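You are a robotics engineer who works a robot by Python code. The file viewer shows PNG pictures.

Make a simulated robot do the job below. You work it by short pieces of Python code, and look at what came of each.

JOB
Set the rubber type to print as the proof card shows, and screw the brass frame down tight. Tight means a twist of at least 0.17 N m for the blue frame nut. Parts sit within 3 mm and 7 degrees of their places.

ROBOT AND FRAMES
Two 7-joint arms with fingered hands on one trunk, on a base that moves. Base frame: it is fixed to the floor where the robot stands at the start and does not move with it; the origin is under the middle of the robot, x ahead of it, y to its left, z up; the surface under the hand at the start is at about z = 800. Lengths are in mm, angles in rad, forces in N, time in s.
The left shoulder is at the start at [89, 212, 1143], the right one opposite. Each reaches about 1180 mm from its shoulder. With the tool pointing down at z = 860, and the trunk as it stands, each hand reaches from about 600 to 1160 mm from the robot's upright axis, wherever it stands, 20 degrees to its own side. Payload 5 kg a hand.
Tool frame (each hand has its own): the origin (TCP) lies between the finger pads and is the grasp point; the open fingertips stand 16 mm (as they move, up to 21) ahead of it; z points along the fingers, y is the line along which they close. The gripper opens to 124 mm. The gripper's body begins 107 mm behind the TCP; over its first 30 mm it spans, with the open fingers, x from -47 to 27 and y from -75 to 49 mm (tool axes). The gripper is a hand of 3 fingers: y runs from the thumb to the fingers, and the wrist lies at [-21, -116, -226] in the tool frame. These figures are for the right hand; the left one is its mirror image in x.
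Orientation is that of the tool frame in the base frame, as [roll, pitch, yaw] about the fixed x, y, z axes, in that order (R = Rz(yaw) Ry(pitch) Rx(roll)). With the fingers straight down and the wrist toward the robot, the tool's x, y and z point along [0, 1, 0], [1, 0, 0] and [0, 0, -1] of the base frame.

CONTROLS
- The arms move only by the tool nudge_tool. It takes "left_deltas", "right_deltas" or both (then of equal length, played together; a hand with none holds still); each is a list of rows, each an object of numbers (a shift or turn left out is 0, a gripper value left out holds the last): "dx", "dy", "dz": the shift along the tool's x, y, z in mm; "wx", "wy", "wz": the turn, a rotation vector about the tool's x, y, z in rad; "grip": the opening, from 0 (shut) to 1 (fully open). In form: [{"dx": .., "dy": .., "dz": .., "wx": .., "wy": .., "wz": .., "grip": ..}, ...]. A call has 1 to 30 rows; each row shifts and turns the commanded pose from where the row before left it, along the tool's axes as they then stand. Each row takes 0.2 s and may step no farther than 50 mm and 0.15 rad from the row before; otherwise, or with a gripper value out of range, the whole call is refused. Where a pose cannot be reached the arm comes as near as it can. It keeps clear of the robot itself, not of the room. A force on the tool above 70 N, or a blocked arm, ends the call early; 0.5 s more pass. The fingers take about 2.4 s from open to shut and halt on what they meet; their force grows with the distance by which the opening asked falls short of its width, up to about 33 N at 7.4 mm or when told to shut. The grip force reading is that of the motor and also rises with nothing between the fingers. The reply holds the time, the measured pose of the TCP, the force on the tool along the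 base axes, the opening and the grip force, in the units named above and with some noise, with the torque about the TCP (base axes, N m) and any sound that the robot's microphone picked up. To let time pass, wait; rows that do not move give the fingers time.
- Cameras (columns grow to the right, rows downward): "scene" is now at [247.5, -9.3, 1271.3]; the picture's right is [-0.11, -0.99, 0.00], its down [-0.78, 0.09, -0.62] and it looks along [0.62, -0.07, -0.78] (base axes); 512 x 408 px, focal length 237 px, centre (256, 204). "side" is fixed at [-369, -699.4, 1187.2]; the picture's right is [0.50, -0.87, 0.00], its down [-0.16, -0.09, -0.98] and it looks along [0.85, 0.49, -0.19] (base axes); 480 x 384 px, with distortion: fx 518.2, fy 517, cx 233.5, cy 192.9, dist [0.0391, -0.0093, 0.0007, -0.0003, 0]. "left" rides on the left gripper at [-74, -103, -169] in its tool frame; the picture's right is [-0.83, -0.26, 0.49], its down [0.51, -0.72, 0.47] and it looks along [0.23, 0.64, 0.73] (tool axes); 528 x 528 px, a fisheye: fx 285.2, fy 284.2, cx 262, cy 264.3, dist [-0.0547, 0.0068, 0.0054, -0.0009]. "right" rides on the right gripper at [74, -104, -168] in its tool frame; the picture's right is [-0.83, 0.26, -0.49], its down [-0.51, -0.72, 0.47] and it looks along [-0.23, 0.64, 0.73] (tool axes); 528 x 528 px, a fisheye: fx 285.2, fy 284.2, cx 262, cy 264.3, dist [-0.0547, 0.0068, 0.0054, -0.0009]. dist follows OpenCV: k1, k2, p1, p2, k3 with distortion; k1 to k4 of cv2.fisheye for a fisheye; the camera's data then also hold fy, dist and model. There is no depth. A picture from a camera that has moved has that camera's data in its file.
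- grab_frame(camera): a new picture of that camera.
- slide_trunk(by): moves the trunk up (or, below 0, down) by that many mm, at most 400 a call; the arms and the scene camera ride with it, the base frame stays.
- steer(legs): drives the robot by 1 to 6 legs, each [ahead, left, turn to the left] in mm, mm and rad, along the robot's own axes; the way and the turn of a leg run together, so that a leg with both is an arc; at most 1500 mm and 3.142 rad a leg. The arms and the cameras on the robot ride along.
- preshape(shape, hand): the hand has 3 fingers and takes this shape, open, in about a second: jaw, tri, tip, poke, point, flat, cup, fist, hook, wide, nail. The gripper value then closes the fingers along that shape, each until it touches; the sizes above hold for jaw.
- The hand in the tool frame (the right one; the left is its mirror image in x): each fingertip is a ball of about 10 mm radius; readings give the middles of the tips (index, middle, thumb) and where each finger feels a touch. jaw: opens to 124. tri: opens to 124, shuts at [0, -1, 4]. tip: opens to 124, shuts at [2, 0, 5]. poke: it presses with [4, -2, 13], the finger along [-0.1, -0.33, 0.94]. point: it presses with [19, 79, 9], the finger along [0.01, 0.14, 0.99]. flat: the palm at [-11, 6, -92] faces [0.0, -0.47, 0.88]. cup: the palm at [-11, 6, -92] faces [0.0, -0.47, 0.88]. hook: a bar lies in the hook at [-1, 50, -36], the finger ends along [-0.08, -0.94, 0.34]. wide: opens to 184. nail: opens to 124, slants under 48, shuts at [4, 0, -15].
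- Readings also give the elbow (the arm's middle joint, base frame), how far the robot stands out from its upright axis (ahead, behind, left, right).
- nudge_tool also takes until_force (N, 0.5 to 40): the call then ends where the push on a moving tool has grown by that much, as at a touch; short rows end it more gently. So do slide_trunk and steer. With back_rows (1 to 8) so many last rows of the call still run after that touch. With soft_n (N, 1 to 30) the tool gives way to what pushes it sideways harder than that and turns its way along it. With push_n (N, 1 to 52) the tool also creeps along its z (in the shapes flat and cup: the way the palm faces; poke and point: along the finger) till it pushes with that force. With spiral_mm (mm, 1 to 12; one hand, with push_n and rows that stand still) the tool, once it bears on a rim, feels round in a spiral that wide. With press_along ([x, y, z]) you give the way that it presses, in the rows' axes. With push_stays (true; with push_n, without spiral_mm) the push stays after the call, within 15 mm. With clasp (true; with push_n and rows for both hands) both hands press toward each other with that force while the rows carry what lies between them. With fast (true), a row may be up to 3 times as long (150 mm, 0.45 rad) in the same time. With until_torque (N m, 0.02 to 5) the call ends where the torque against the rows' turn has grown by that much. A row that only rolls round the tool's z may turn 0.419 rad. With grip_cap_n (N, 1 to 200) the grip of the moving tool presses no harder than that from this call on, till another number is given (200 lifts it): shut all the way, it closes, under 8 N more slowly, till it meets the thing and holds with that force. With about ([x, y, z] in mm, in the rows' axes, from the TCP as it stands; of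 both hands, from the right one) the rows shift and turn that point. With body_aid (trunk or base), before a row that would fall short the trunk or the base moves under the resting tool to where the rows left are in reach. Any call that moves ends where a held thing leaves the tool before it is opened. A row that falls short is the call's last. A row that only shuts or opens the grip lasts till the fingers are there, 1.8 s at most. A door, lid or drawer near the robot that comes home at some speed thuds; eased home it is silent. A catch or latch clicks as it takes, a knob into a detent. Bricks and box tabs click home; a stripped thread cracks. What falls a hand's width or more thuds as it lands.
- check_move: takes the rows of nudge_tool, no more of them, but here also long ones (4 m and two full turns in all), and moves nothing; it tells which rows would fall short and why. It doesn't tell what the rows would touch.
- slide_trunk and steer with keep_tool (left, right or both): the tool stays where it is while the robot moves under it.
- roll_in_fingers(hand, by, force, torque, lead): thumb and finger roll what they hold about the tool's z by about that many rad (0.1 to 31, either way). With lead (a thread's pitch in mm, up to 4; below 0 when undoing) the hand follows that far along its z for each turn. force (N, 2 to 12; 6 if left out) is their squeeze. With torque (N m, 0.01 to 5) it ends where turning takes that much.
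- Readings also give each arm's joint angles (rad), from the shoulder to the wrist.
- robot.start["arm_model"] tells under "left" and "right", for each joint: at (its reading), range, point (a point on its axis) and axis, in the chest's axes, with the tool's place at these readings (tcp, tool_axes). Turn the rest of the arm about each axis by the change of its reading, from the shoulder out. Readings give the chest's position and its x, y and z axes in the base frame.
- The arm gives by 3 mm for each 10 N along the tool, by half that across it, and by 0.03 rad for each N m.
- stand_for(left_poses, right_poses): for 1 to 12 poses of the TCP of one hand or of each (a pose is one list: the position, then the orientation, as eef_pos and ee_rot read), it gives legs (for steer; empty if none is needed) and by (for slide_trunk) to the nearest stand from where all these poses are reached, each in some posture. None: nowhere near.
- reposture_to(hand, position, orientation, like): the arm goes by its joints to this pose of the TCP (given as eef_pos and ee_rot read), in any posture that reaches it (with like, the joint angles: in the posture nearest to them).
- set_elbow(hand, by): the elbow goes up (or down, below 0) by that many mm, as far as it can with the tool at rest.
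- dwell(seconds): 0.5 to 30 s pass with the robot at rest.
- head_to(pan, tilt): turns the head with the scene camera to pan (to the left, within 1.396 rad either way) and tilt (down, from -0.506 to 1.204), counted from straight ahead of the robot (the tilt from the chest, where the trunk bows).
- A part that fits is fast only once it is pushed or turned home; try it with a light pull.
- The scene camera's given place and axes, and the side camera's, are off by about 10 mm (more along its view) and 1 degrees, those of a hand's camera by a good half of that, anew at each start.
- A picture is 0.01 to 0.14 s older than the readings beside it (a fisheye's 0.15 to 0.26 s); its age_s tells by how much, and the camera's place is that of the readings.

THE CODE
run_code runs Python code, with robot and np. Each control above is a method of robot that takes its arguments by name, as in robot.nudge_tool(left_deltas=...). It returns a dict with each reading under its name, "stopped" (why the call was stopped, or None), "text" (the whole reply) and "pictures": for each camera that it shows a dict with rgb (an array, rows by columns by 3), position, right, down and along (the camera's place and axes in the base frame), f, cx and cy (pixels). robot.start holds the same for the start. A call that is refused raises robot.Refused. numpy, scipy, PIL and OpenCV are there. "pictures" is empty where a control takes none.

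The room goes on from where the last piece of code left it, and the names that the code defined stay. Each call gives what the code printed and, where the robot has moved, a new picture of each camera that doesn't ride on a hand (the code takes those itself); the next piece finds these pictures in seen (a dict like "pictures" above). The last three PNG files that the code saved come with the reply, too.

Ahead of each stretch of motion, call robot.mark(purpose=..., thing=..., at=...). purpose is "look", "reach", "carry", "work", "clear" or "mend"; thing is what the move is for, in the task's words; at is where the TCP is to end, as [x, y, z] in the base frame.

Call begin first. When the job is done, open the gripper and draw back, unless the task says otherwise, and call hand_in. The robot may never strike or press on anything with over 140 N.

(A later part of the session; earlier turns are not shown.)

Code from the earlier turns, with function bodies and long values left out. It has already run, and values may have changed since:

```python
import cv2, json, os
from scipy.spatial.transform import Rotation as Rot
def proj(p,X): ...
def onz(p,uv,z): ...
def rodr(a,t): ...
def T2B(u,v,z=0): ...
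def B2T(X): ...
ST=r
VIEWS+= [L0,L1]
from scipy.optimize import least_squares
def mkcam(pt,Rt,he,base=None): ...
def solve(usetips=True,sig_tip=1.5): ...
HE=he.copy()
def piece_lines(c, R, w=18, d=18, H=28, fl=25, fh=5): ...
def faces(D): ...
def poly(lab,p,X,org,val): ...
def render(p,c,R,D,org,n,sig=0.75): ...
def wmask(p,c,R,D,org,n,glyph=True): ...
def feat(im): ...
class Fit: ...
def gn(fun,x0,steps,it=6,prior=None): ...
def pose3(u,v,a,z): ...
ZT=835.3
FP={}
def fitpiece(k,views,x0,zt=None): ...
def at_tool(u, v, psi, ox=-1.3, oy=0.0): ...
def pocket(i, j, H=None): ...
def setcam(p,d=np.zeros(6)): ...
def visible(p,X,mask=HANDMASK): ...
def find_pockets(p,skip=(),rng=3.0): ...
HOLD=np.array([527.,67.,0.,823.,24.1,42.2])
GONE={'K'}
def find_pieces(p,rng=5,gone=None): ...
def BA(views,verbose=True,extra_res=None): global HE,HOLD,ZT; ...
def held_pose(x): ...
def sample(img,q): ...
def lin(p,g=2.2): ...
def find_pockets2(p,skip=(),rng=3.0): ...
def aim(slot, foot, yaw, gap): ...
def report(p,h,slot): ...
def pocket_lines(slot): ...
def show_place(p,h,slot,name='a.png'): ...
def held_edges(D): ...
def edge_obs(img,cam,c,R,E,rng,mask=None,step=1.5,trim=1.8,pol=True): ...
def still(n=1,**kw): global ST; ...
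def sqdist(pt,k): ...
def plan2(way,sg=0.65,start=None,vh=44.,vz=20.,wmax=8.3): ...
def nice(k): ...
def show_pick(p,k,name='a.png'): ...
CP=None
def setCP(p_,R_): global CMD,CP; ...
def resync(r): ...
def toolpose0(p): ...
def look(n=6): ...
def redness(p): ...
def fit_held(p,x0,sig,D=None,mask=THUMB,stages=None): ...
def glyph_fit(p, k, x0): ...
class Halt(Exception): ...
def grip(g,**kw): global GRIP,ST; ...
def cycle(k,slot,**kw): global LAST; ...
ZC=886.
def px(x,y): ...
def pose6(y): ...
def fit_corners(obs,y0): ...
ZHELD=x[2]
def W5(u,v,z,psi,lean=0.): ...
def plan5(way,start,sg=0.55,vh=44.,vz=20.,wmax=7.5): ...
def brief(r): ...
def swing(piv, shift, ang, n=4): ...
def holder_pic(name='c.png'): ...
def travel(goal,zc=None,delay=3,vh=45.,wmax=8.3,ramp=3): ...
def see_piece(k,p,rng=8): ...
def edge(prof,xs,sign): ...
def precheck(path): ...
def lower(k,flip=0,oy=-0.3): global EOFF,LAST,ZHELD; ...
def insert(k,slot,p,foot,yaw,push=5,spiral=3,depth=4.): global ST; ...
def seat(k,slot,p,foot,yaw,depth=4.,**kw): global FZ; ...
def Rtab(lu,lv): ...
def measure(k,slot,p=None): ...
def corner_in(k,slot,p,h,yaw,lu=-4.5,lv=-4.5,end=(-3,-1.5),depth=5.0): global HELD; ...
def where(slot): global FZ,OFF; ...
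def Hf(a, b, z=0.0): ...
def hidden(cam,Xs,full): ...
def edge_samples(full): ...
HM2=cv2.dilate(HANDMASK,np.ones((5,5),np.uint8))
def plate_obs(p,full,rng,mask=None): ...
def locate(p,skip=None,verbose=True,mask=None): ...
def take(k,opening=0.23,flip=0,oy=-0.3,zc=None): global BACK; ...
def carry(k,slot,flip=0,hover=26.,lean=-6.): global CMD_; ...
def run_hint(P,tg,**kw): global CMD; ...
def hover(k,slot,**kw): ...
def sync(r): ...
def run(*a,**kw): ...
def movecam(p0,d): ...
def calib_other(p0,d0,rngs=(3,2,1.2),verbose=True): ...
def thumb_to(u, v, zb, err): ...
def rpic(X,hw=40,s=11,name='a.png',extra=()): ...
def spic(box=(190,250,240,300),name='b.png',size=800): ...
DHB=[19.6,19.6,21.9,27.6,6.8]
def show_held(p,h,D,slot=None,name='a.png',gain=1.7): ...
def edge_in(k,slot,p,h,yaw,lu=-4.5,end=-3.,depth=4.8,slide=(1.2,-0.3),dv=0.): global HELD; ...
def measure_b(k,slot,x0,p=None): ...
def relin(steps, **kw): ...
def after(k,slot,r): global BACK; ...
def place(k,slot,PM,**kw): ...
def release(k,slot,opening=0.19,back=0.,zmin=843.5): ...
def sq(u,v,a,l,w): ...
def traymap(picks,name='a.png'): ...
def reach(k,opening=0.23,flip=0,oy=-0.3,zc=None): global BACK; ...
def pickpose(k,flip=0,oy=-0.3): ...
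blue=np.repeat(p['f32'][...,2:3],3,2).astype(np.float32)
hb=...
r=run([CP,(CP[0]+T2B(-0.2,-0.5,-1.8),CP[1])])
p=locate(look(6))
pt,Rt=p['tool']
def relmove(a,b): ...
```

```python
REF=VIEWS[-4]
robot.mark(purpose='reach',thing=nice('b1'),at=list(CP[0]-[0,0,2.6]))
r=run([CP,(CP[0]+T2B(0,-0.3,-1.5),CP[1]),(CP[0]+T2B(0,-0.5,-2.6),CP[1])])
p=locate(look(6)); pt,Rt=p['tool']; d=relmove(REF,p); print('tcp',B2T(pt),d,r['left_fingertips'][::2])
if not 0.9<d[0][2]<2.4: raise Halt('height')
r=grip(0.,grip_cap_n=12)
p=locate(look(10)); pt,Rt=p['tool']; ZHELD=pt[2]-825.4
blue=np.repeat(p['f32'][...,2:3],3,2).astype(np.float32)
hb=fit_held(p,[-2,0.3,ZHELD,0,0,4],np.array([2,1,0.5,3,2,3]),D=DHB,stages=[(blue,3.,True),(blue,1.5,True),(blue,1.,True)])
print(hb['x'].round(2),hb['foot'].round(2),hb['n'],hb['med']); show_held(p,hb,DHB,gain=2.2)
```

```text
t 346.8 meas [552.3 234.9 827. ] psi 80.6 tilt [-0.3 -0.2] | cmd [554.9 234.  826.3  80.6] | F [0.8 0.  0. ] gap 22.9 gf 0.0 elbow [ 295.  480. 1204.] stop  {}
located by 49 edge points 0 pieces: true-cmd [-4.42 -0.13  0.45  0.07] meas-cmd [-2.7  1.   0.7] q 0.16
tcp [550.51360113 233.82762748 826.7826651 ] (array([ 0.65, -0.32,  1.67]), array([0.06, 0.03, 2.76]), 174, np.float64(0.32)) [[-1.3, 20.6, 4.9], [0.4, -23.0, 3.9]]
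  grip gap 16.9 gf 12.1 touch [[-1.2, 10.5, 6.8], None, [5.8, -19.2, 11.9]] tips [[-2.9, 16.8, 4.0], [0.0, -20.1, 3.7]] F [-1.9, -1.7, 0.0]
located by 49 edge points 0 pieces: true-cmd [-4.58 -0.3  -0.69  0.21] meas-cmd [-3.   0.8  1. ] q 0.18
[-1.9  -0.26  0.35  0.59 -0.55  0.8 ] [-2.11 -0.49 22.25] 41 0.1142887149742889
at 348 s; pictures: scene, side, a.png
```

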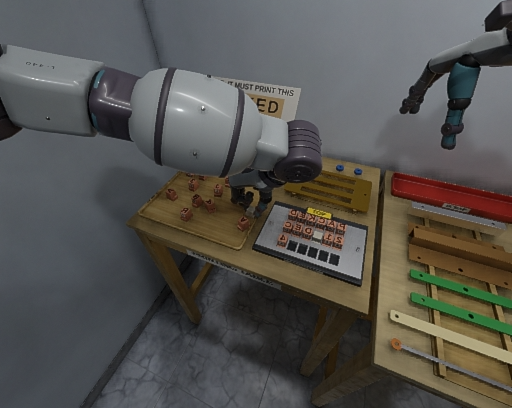

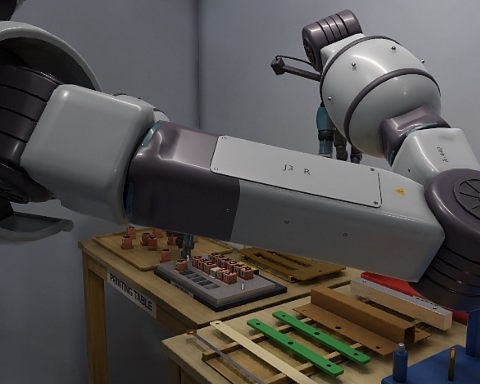

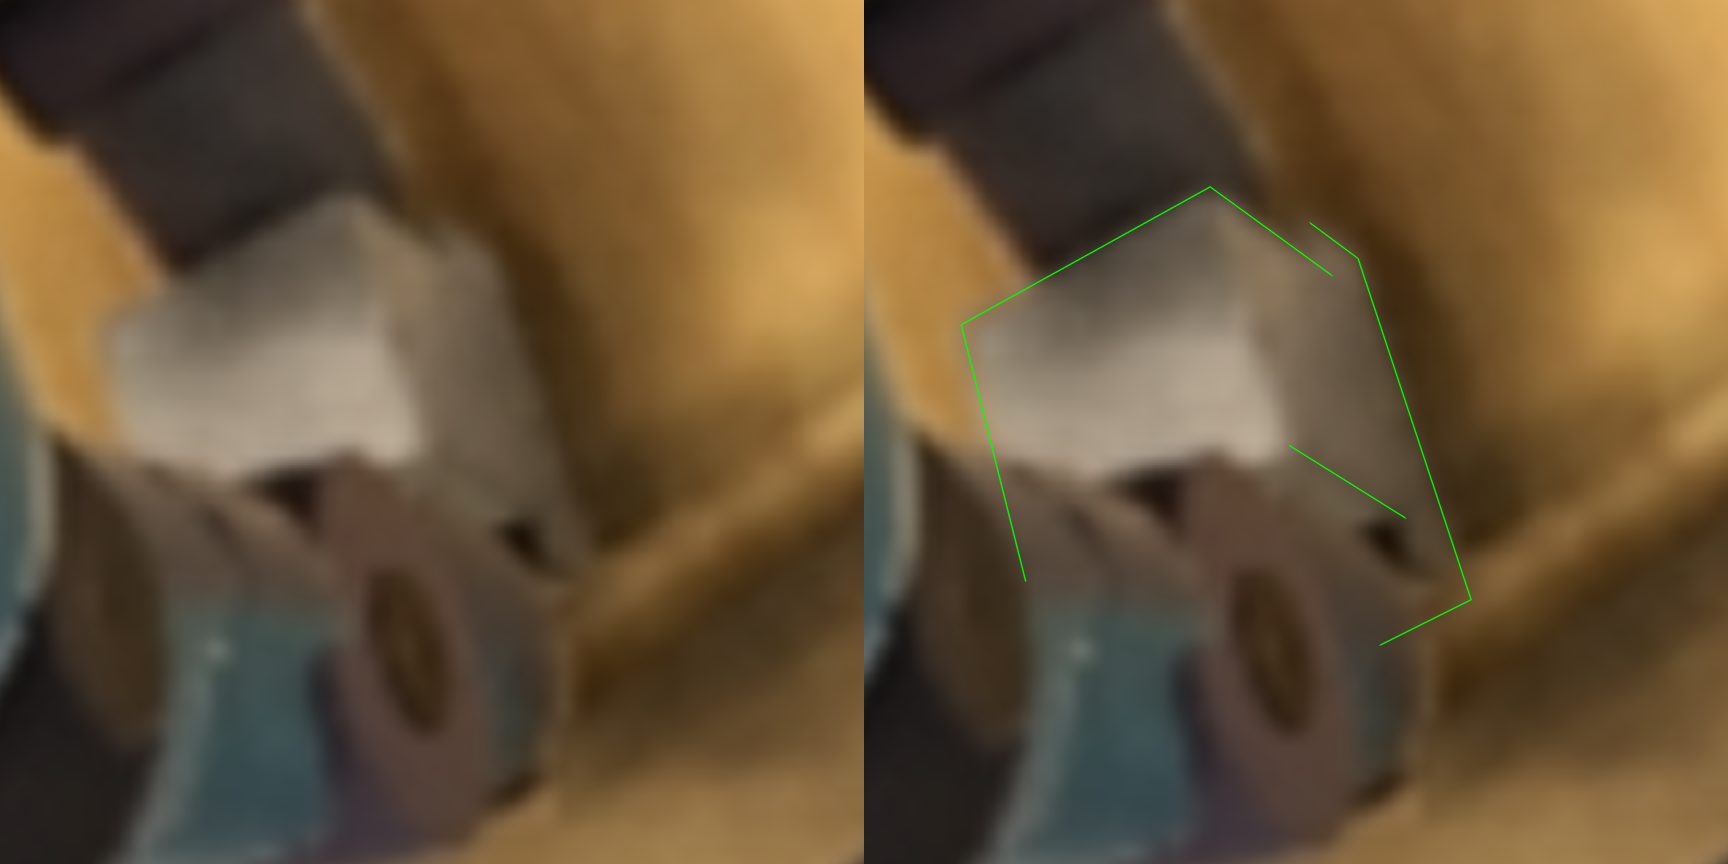

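```python
robot.mark(purpose='carry',thing=nice('b1'),at=list(CP[0]+[0,0,6]))
r=still(1,grip_cap_n=5); print(r['left_finger_force'],r.get('left_touch'))
r=run([CP]+[(CP[0]+T2B(0,0,z),CP[1]) for z in (1.5,3,4.5,6)],until_force=5)
p=locate(look(10)); pt,Rt=p['tool']; print('tcp',B2T(pt),relmove(REF,p),r['left_fingertips'][::2])
blue=np.repeat(p['f32'][...,2:3],3,2).astype(np.float32)
hb=fit_held(p,[-2,0.3,1,0,0,3],np.array([2,1,1,3,2,3]),D=DHB,stages=[(blue,3.,True),(blue,1.5,True),(blue,1.,True)])
print(hb['x'].round(2),hb['foot'].round(2),hb['n'],hb['med']); show_held(p,hb,DHB,gain=2.2)
```

```text
5.9 [[-2.0, 10.7, 7.2], None, [5.5, -18.6, 13.7]]
t 350.1 meas [553.5 234.8 833.1] psi 80.6 tilt [-0.  -0.1] | cmd [554.9 234.  832.3  80.6] | F [ 0.1  0.5 -1.9] gap 15.7 gf 5.1 elbow [ 295.  476. 1212.] stop  {'left_touch': [[-2.1, 10.4, 6.2], None, [0.1, -10.2, 3.9]]}
located by 52 edge points 0 pieces: true-cmd [-3.31 -0.55 -1.46  0.02] meas-cmd [-1.4  0.8  0.8] q 0.14
tcp [551.62454718 233.40496677 830.87918045] (array([ 1.55, -0.63,  5.4 ]), array([ 0.01, -0.05,  2.79]), 175, np.float64(0.32)) [[-3.3, 18.1, 5.5], [-0.1, -18.6, 3.1]]
[-1.75  0.56  0.62  0.34  1.56  3.6 ] [-1.15  0.45 22.51] 43 0.10700616307029215
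at 350 s; pictures: scene, side, a.png
```

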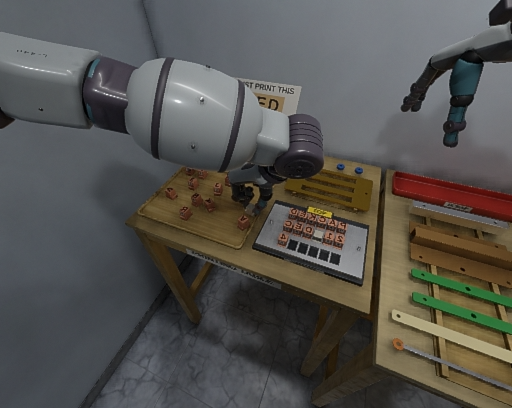

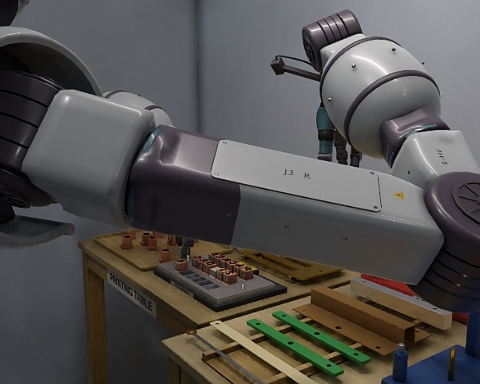

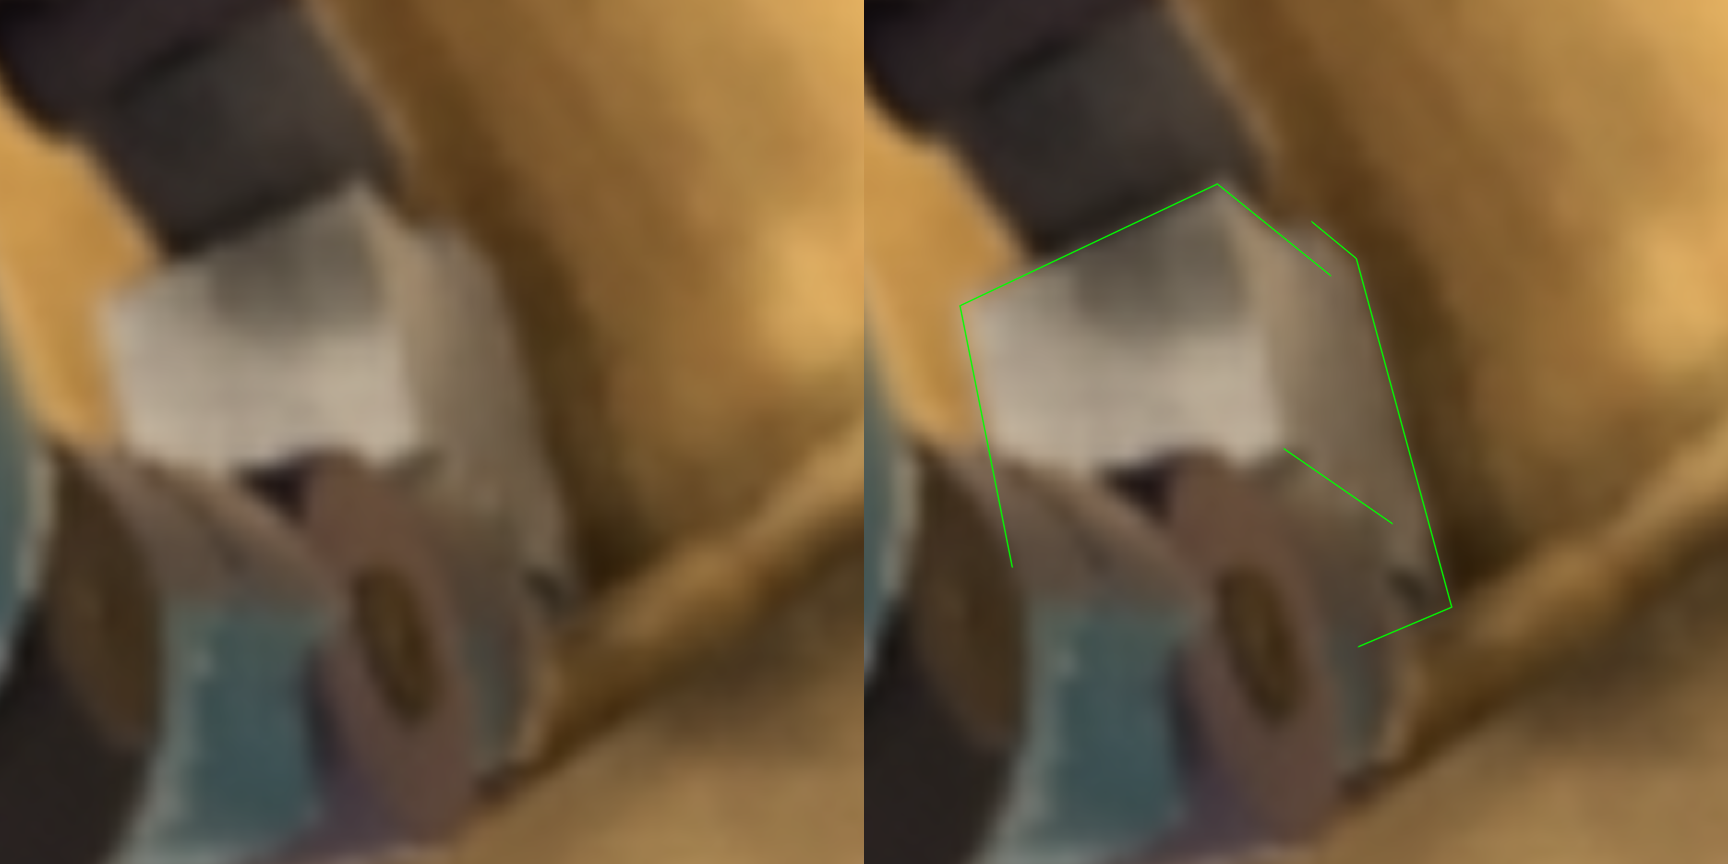

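```python
GONE.add('b1'); ZHELD=0.6
def carry(k,slot,flip=0,hover=26.,lean=-6.,**kw):
    H=27.7+ZHELD-(6 if k[0]=='b' else 0)
    tg=aim(slot,[-2,0.3,H],4.4,hover); tg[0]+=H*np.sin(np.radians(lean))+2.6; tg[1]-=0.5
    robot.mark(purpose='carry',thing=nice(k),at=list(T2B(tg[0],tg[1],845)))
    path=travel(tg,ZC,3); n=len(path); fr=np.clip((np.arange(n)-(n-8))/6.,0,1)
    P=[w if fr[i]==0 else W5(*w,lean*fr[i]) for i,w in enumerate(path)]
    return run_hint(P,tg,**kw)
r=carry('b1',(2,4),lean=-5.,grip_cap_n=12)
PM=measure_b('b1',(2,4),hb['x']); print(r['left_fingertips'][::2])
```

```text
t 353.8 meas [483.1 105.9 868.7] psi 4.2 tilt [ 4.8 -0. ] | cmd [484.4 103.2 868.3   4.2] | F [ 0.6 -0.1 -1.2] gap 17.0 gf 11.9 elbow [ 248.  519. 1244.] stop  [[-1.8, 10.6, 5.0], None, [-1.5, -10.6, 3.9]]
located by 124 edge points 0 pieces: true-cmd [-2.26  0.96  1.21  0.05] meas-cmd [-1.3  2.7  0.4] q 0.17
held [-1.95  0.7   0.66  0.91  1.18  3.86] foot [-1.49  0.37 22.55] med 0.16 | foot-pocket [ 0.37  0.95 27.08] yaw 0.7 lean [-4.  -1.1]
[[-2.6, 17.1, 5.4], [-0.7, -17.4, 3.4]]
at 354 s; pictures: scene, side, a.png
```

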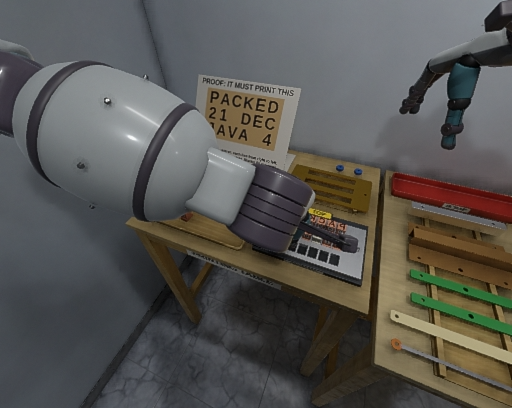

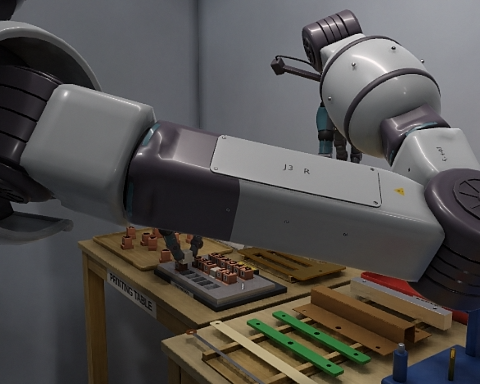

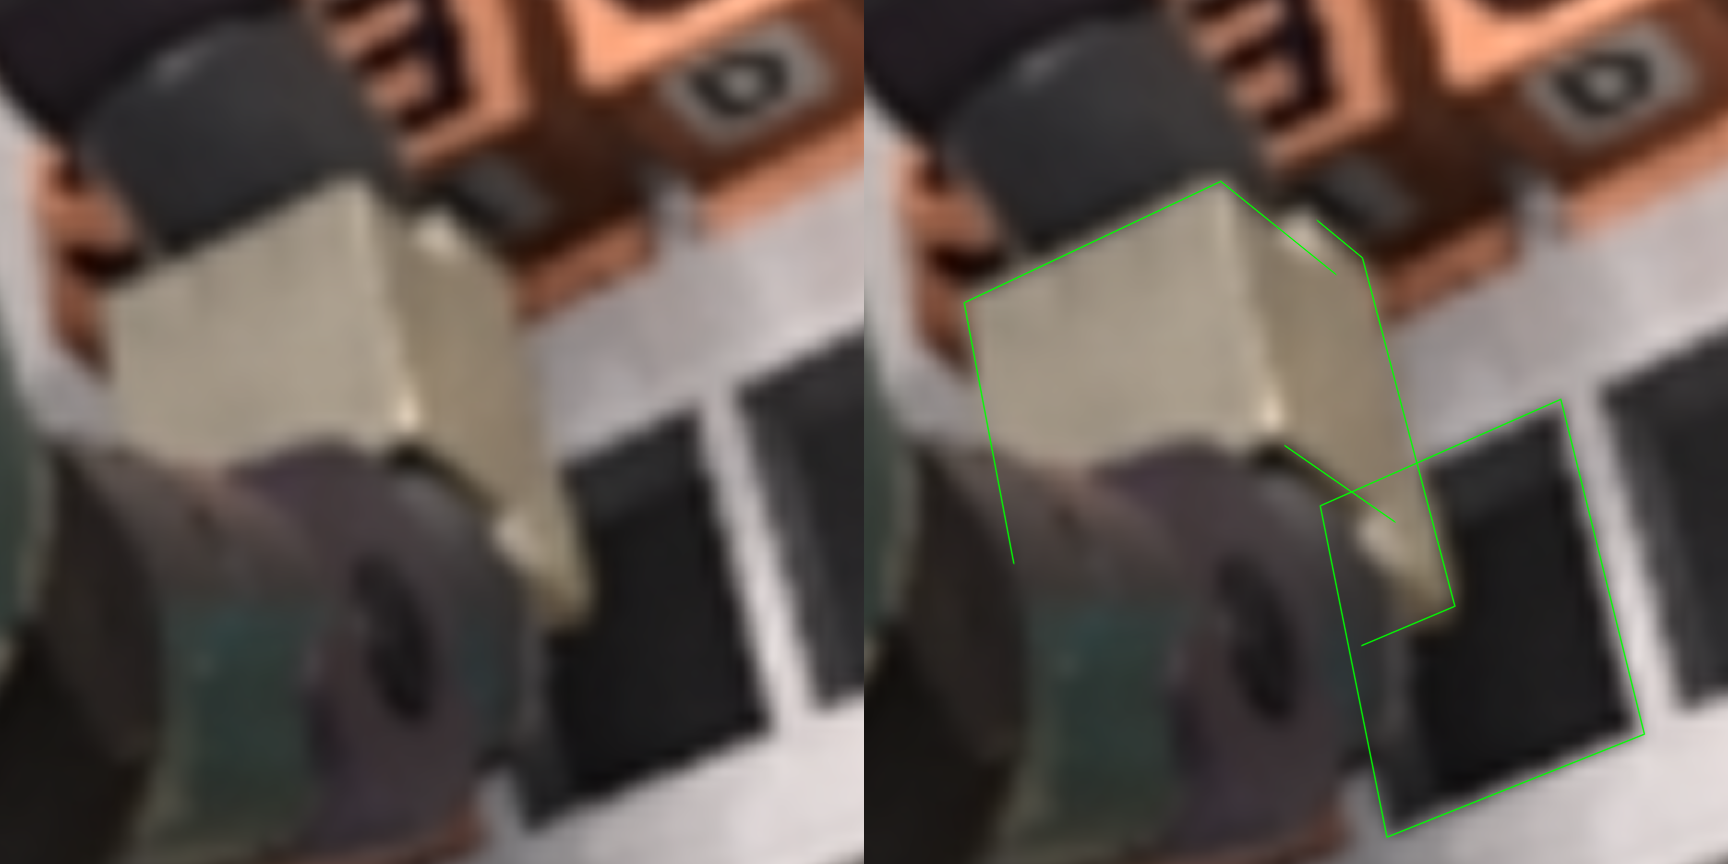

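```python
edge_in('b1',(2,4),*PM,lu=-4.5,end=-2.5,depth=4.0,slide=(1.0,-0.5),dv=-0.3)
spic((180,255,230,305),'c.png')
```

```text
t 356.8 meas [482.8 104.2 841. ] psi 3.4 tilt [ 4.8 -0.6] | cmd [482.9 102.5 841.    3.5] | F [ 0.8 -0.3  2.6] gap 17.0 gf 11.9 elbow [ 255.  522. 1221.] stop stopped in row 12 (left hand): the force on the tool changed by as much as  {'left_touch': [[-1.1, 11.5, 4.8], None, [-1.6, -10.6, 4.7]]}
  corner off [-0.4  0.3 -3.6] foot middle z -2.7 lean [-3.5 -0.1] true-cmd [-1.2  1.3 -1.7] n 8 0
at 357 s; pictures: scene, side, b.png, c.png
```

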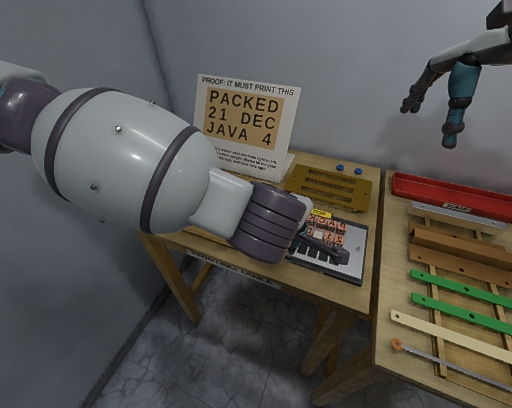

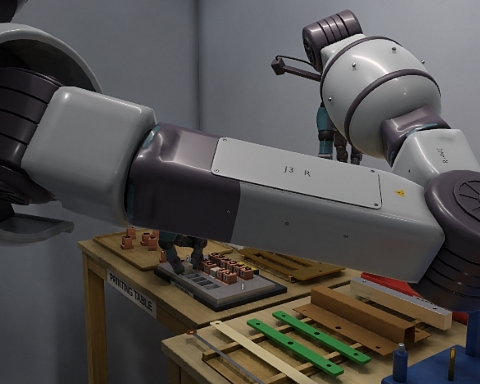

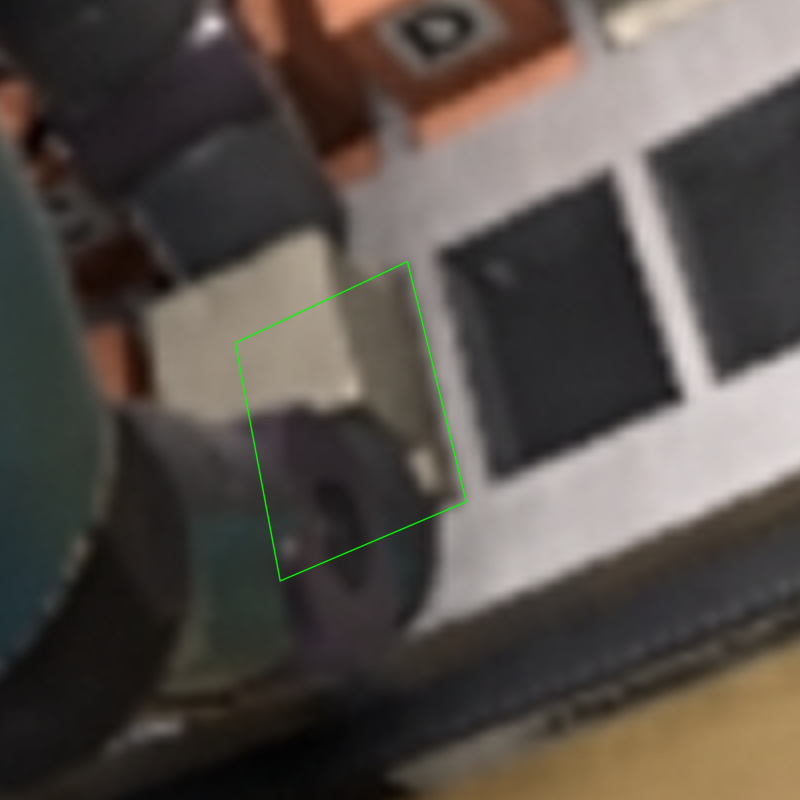

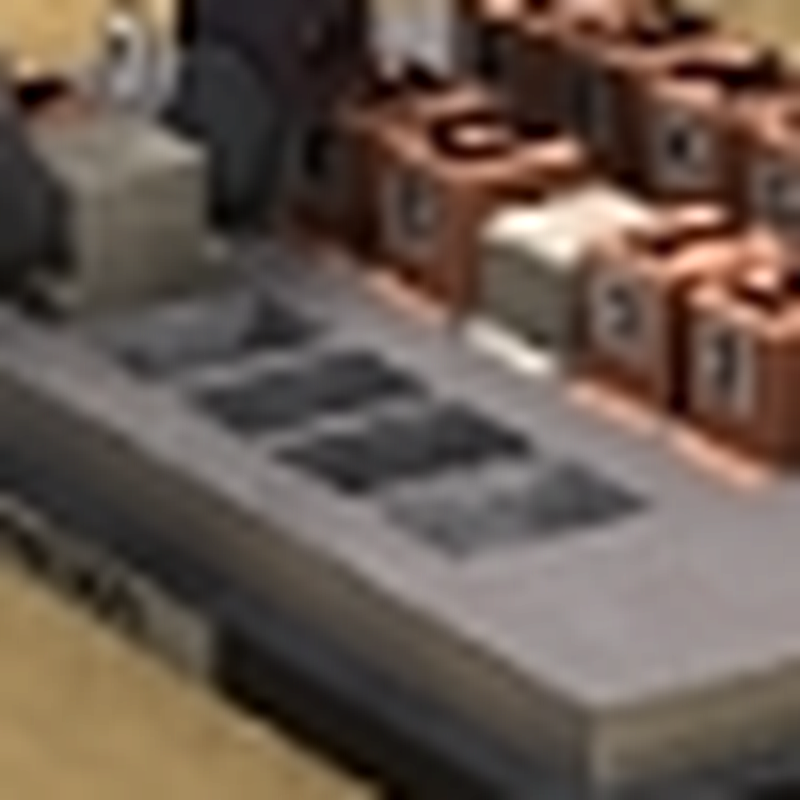

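```python
release('b1',(2,4),opening=0.175,zmin=839); spic((170,255,220,305),'c.png')
```

```text
grip gap 22.9 gf 0.1 touch [[-2.1, 11.7, 5.9], None, [-3.9, -20.1, 12.9]] tips [[-1.8, 20.2, 4.8], [-0.3, -19.4, 2.7]] F [0.3, -0.4, 1.0]
  released gap 22.9 up 0.0 [0.3, -0.4, 1.0]
  tips from the seated top [[17.5, 1.6, 1.8], [-22.2, 0.7, 1.0]] clearance index -0.1 thumb 3.4 behind 2.9 [[-2.1, 11.7, 5.9], None, [-3.9, -20.1, 12.9]]
Traceback (most recent call last):
  File "code122", line 1, in <module>
    release('b1',(2,4),opening=0.175,zmin=839); spic((170,255,220,305),'c.png')
    ~~~~~~~^^^^^^^^^^^^^^^^^^^^^^^^^^^^^^^^^^^
  File "code103", line 10, in release
    if r.get('left_touch') and any(t is not None for t in r['left_touch']): raise Halt('still touching')
                                                                            ^^^^^^^^^^^^^^^^^^^^^^^^^^^^
Halt: still touching
at 358 s; pictures: scene, side, b.png
```

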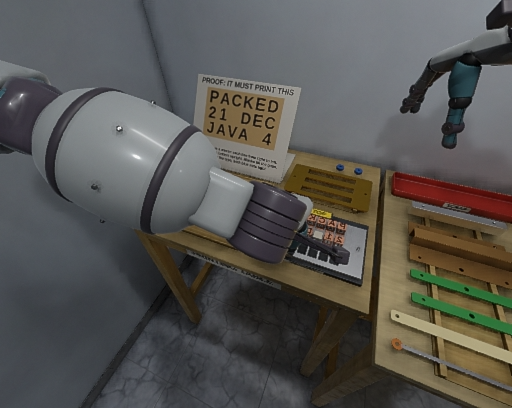

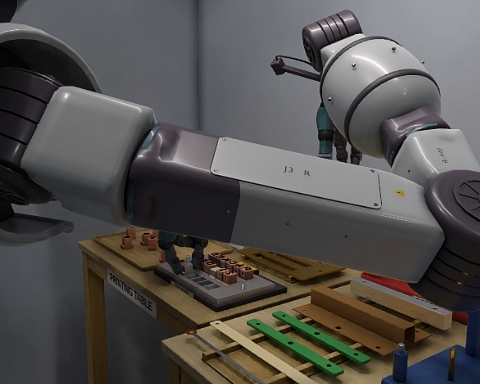

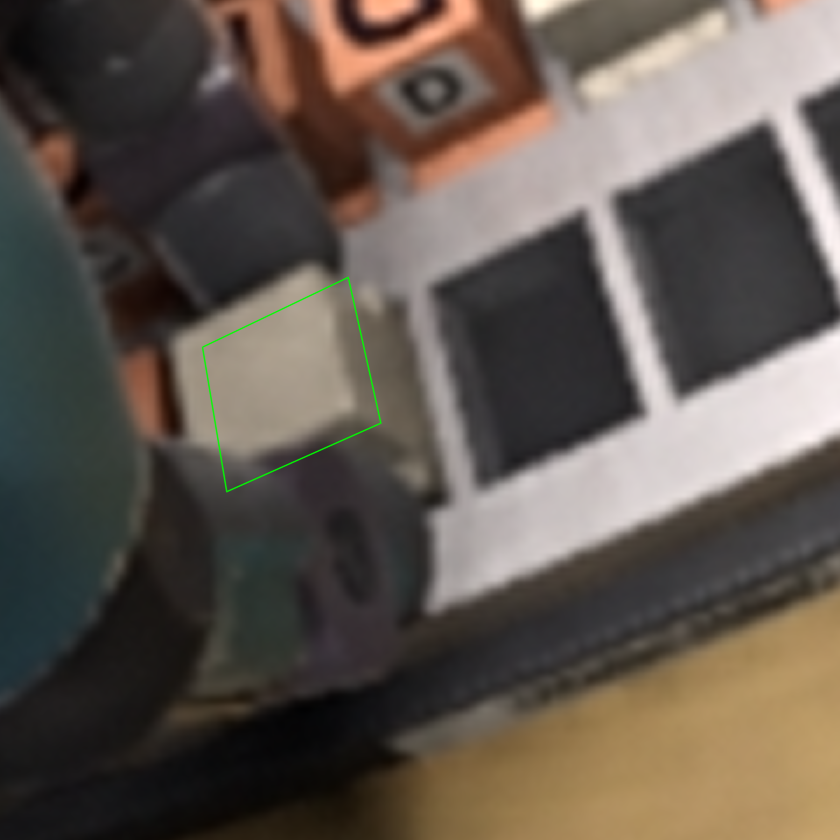

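```python
r=grip(0.204); after('b1',(2,4),r); spic((170,255,220,305),'c.png')
```

```text
grip gap 24.2 gf 0.0 touch [None, None, [-5.1, -26.0, 15.9]] tips [[-2.3, 20.9, 4.9], [0.8, -21.1, 3.3]] F [1.4, -0.2, 3.2]
  tips from the seated top [[18.3, 1.1, 2.0], [-23.8, 1.7, 0.5]] clearance index 0.7 thumb 5.0 behind 2.2 [None, None, [-5.1, -26.0, 15.9]]
at 358 s; pictures: scene, side, b.png, c.png
```

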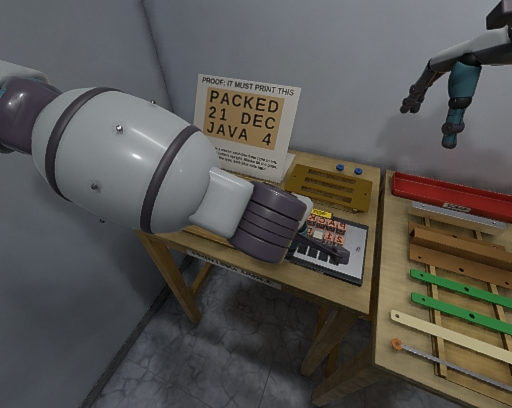

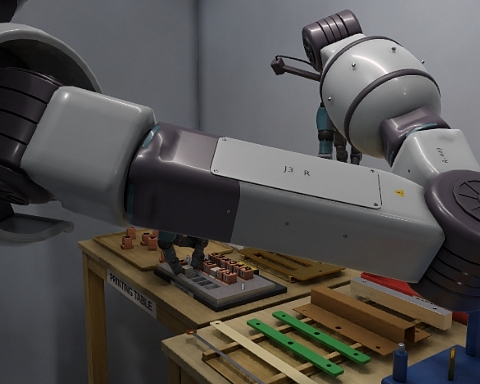

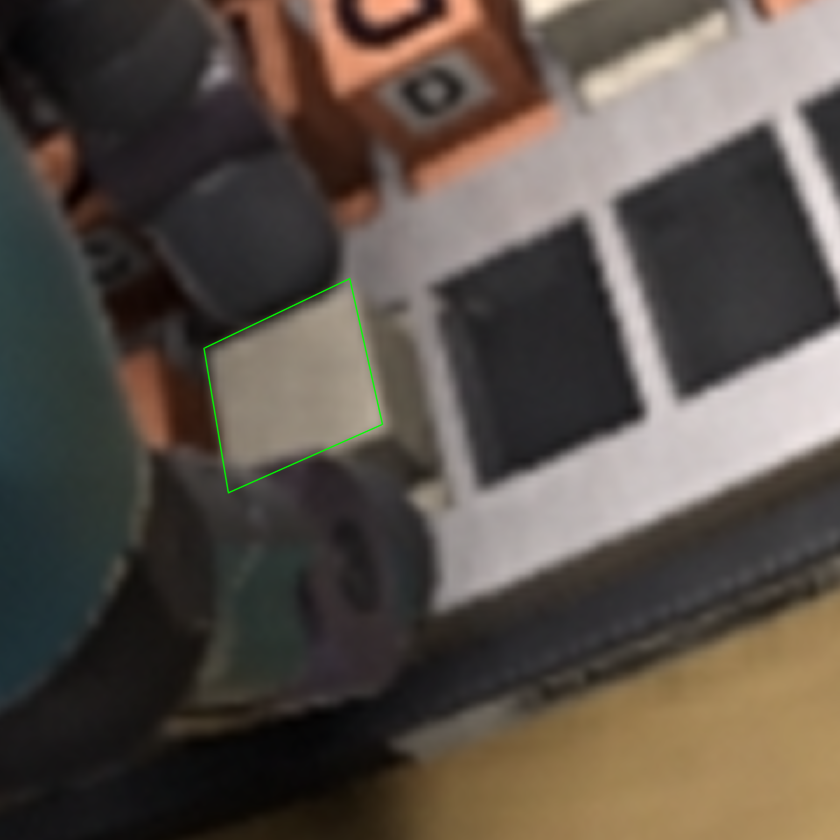

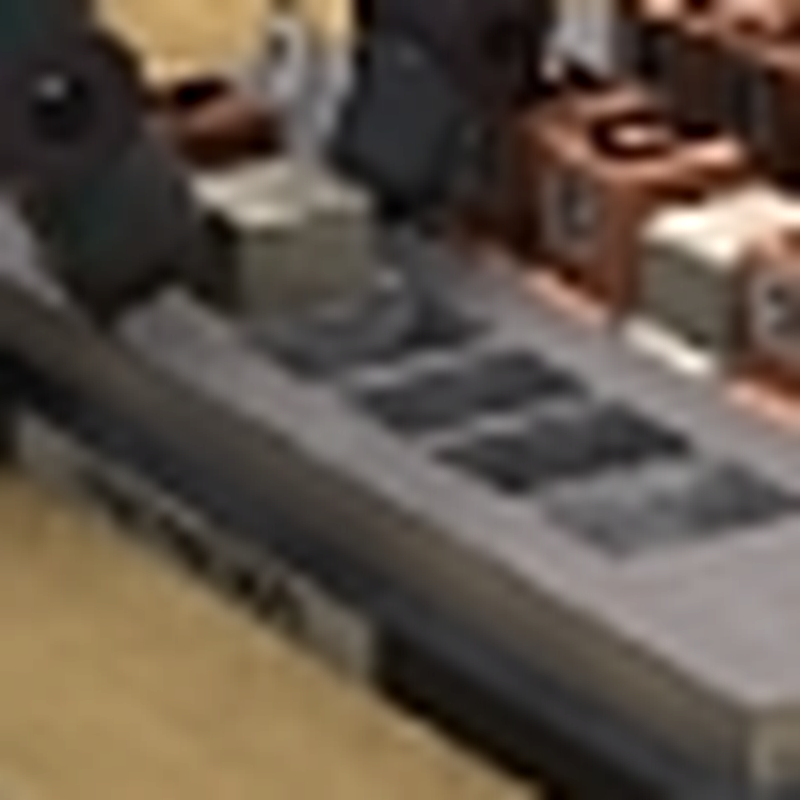

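```python
BACK=0.
def pickpose(k,flip=0,oy=-0.3):
    u,v,a=FP[k]; psi=a+3.5+flip
    return np.r_[at_tool(u,v,psi,-1.5,oy),ZT+1.2,psi]
reach('A3'); lower('A3'); holder_pic()
```

```text
t 365.5 meas [504.  235.5 857.4] psi -197.7 tilt [ 1.2 -0.1] | cmd [ 503.9  234.5  857.3 -197.7] | F [-0.1 -0.8 -1.1] gap 30.0 gf 0.1 elbow [ 299.  480. 1190.] stop  {}
  joints [2.267, 0.311, -1.854, 1.641, 1.99, -1.861, -2.587] margin 0.15 [[-1.7, 23.7, 5.5], [0.1, -24.3, 2.4]]
  camera ok true-cmd [-1.3 -2.7  1.3]
t 368.5 meas [504.2 236.5 831.5] psi -197.8 tilt [0.1 0.3] | cmd [ 505.   236.6  831.7 -197.7] | F [ 0.1  0.3 -0.2] gap 17.9 gf 12.1 elbow [ 307.  468. 1197.] stop  {'left_touch': [[-2.7, 9.5, 5.0], None, [-0.9, -11.7, 3.4]]}
  ZHELD -0.6
at 368 s; pictures: scene, side, d.png, c.png
```

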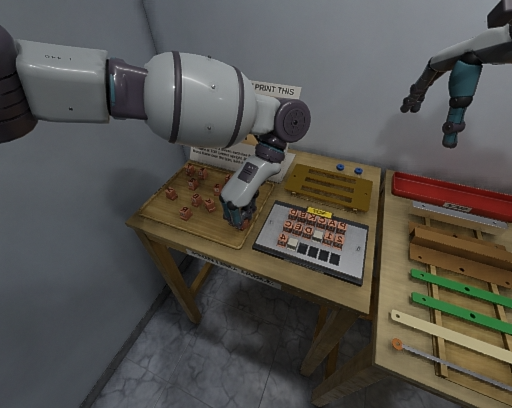

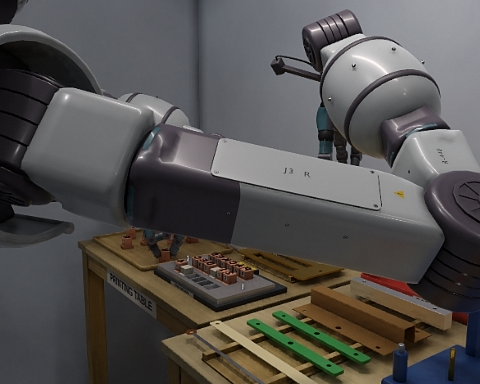

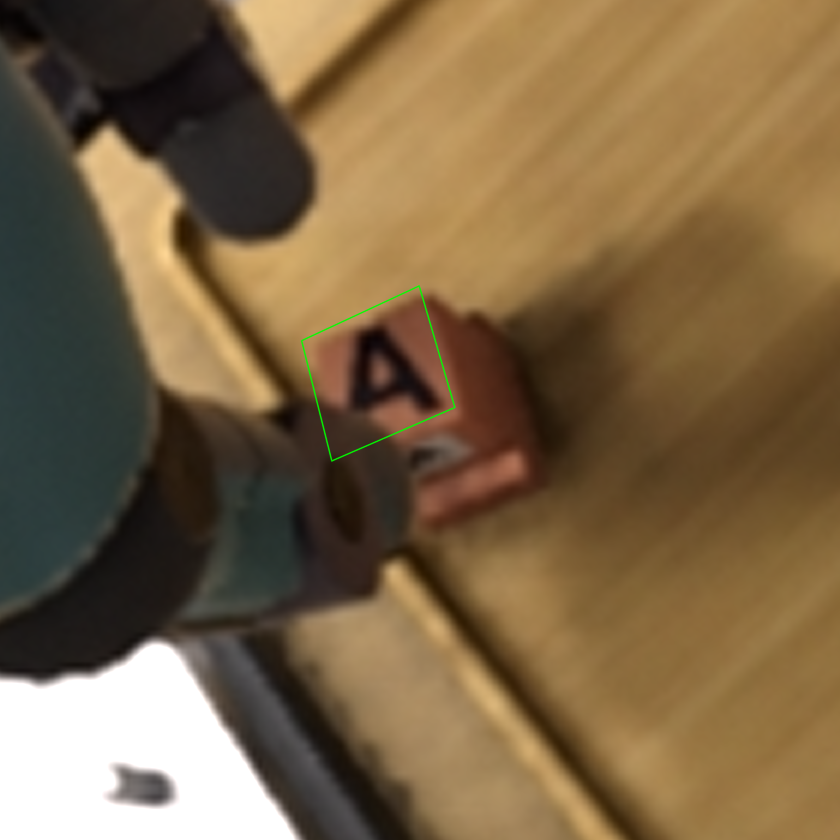

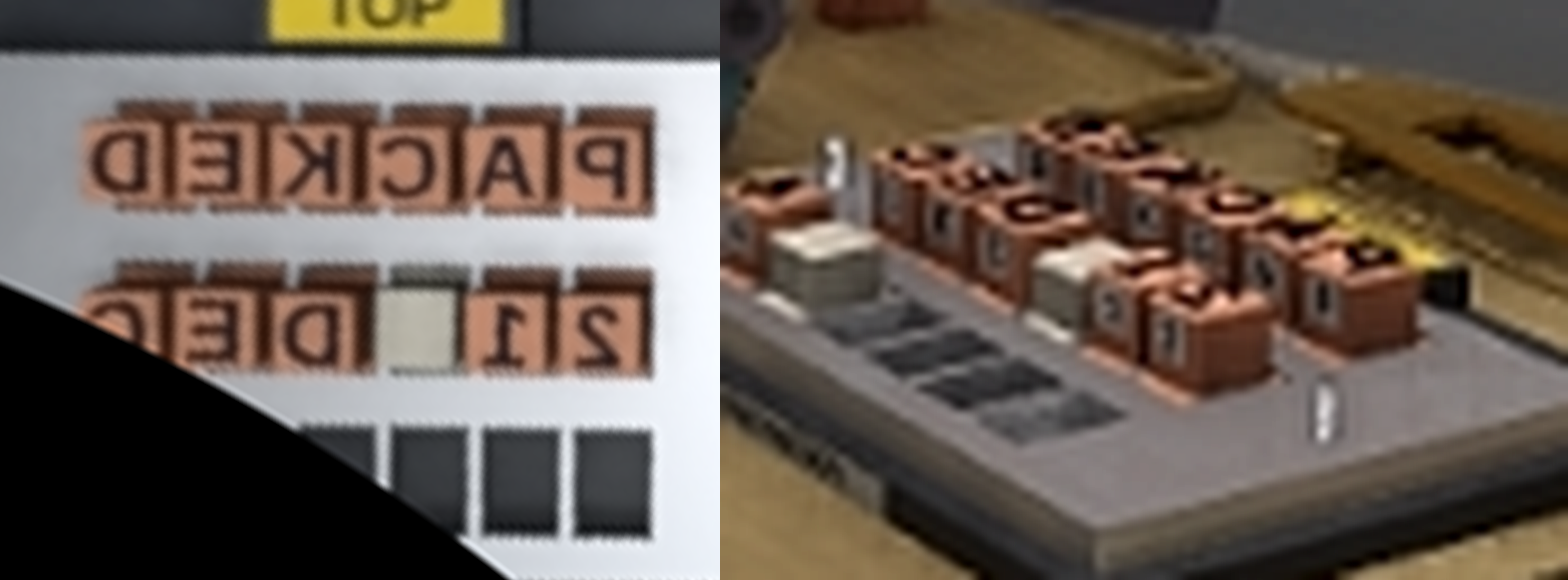

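```python
def edge_in(k,slot,p,h,yaw,lu=-4.5,end=-3.,depth=4.3,slide=(1.1,-0.5),dv=0.):
    global HELD
    x=h['x'].copy()
    Rh=held_pose([0,0,0,0.8*x[3],0.8*x[4],yaw])[1]; corner=h['foot']+Rh@np.array([-14,-10,0.3]); HELD=(corner,Rh)
    e=B2T(p['tool'][0]-CP[0]); errR=p['tool'][1]@CP[1].T
    nom=T2B(*pocket(*slot))+Rtab(0,0)@np.array([-14,-10,0.])
    h0=B2T(p['tool'][0]+p['tool'][1]@corner)[2]-HOLD[3]
    if h0>10: e=np.array([0.2*e[0]+0.8*-1.9,0.85*e[1]+0.3,0.4*e[2]-0.4])
    errp=T2B(*e)
    def pose(ou,hz,a):
        Rt=Rtab(a,0)@Rh.T; return (nom+T2B(ou,dv,hz)-Rt@corner-errp,errR.T@Rt)
    s0,s1=slide; path=[CP]
    if h0>10:
        first=pose(s0*0.7,h0-5,lu); path+=[((CP[0]+first[0])/2,Rot.from_matrix(np.array([CP[1],first[1]])).mean().as_matrix()),first]
        path+=[pose(s0,z,lu) for z in np.linspace(h0-5,3,5)[1:]]
    else: path+=[pose(s0,min(max(h0,1.5),2.5),lu)]
    path+=[pose(s0,1.0,lu),pose(s0,-0.6,lu),pose((s0+s1)/2,-1.5,lu),pose(s1,-2.3,lu),pose(s1,-(2.3+depth)/2,(lu+end)/2),pose(s1*0.7,-depth,end)]
    r=run(path,until_force=4)
    return where(slot)
def place(k,slot,PM,**kw):
    edge_in(k,slot,*PM,**kw)
    if FZ>(-2.6 if ST['stopped'] else -1.8): raise Halt('not in')
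    release(k,slot,opening=0.195)
PM=hover('A3',(2,3))
place('A3',(2,3),PM)
```

```text
t 376.6 meas [483.9  80.3 872.7] psi 4.1 tilt [6. 0.] | cmd [483.4  79.3 873.1   4.1] | F [0.2 0.2 0.1] gap 17.9 gf 11.8 elbow [ 267.  493. 1253.] stop  [[-1.8, 8.4, 5.2], None, [-1.2, -10.9, 2.5]]
located by 114 edge points 0 pieces: true-cmd [-1.72  1.49 -1.72  0.04] meas-cmd [ 0.5  1.1 -0.4] q 0.16
held [-2.94 -0.53 -0.23  1.09 -1.2   5.39] foot [-3.5  -1.08 27.46] med 0.20 | foot-pocket [-0.3  -0.63 23.96] yaw -1.0 lean [-5.   1.3]
  glyph [-2.8  0.4  3.2] 0.95
t 379.5 meas [485.5  81.1 844.2] psi 4.2 tilt [4.1 1.1] | cmd [484.5  79.3 844.7   4.1] | F [-0.2  0.1 -0.6] gap 18.3 gf 12.1 elbow [ 280.  487. 1242.] stop  {'left_touch': [[-3.0, 8.8, 4.4], None, [-1.7, -11.1, 2.8]]}
  corner off [ 0.4  0.8 -4.5] foot middle z -3.6 lean [-3.4 -0. ] true-cmd [-1.3  2.4 -1.2] n 7 0
  grip gap 22.7 gf 0.0 touch None tips [[-1.9, 19.0, 5.7], [-0.3, -20.6, 2.9]] F [0.9, 0.5, 0.7]
  released gap 22.7 up 0.0 [0.9, 0.5, 0.7]
  tips from the seated top [[18.5, 3.4, -1.3], [-21.2, 2.0, -1.5]] clearance index 0.9 thumb 2.4 behind 3.5 None
at 381 s; pictures: scene, side, a.png, b.png
```

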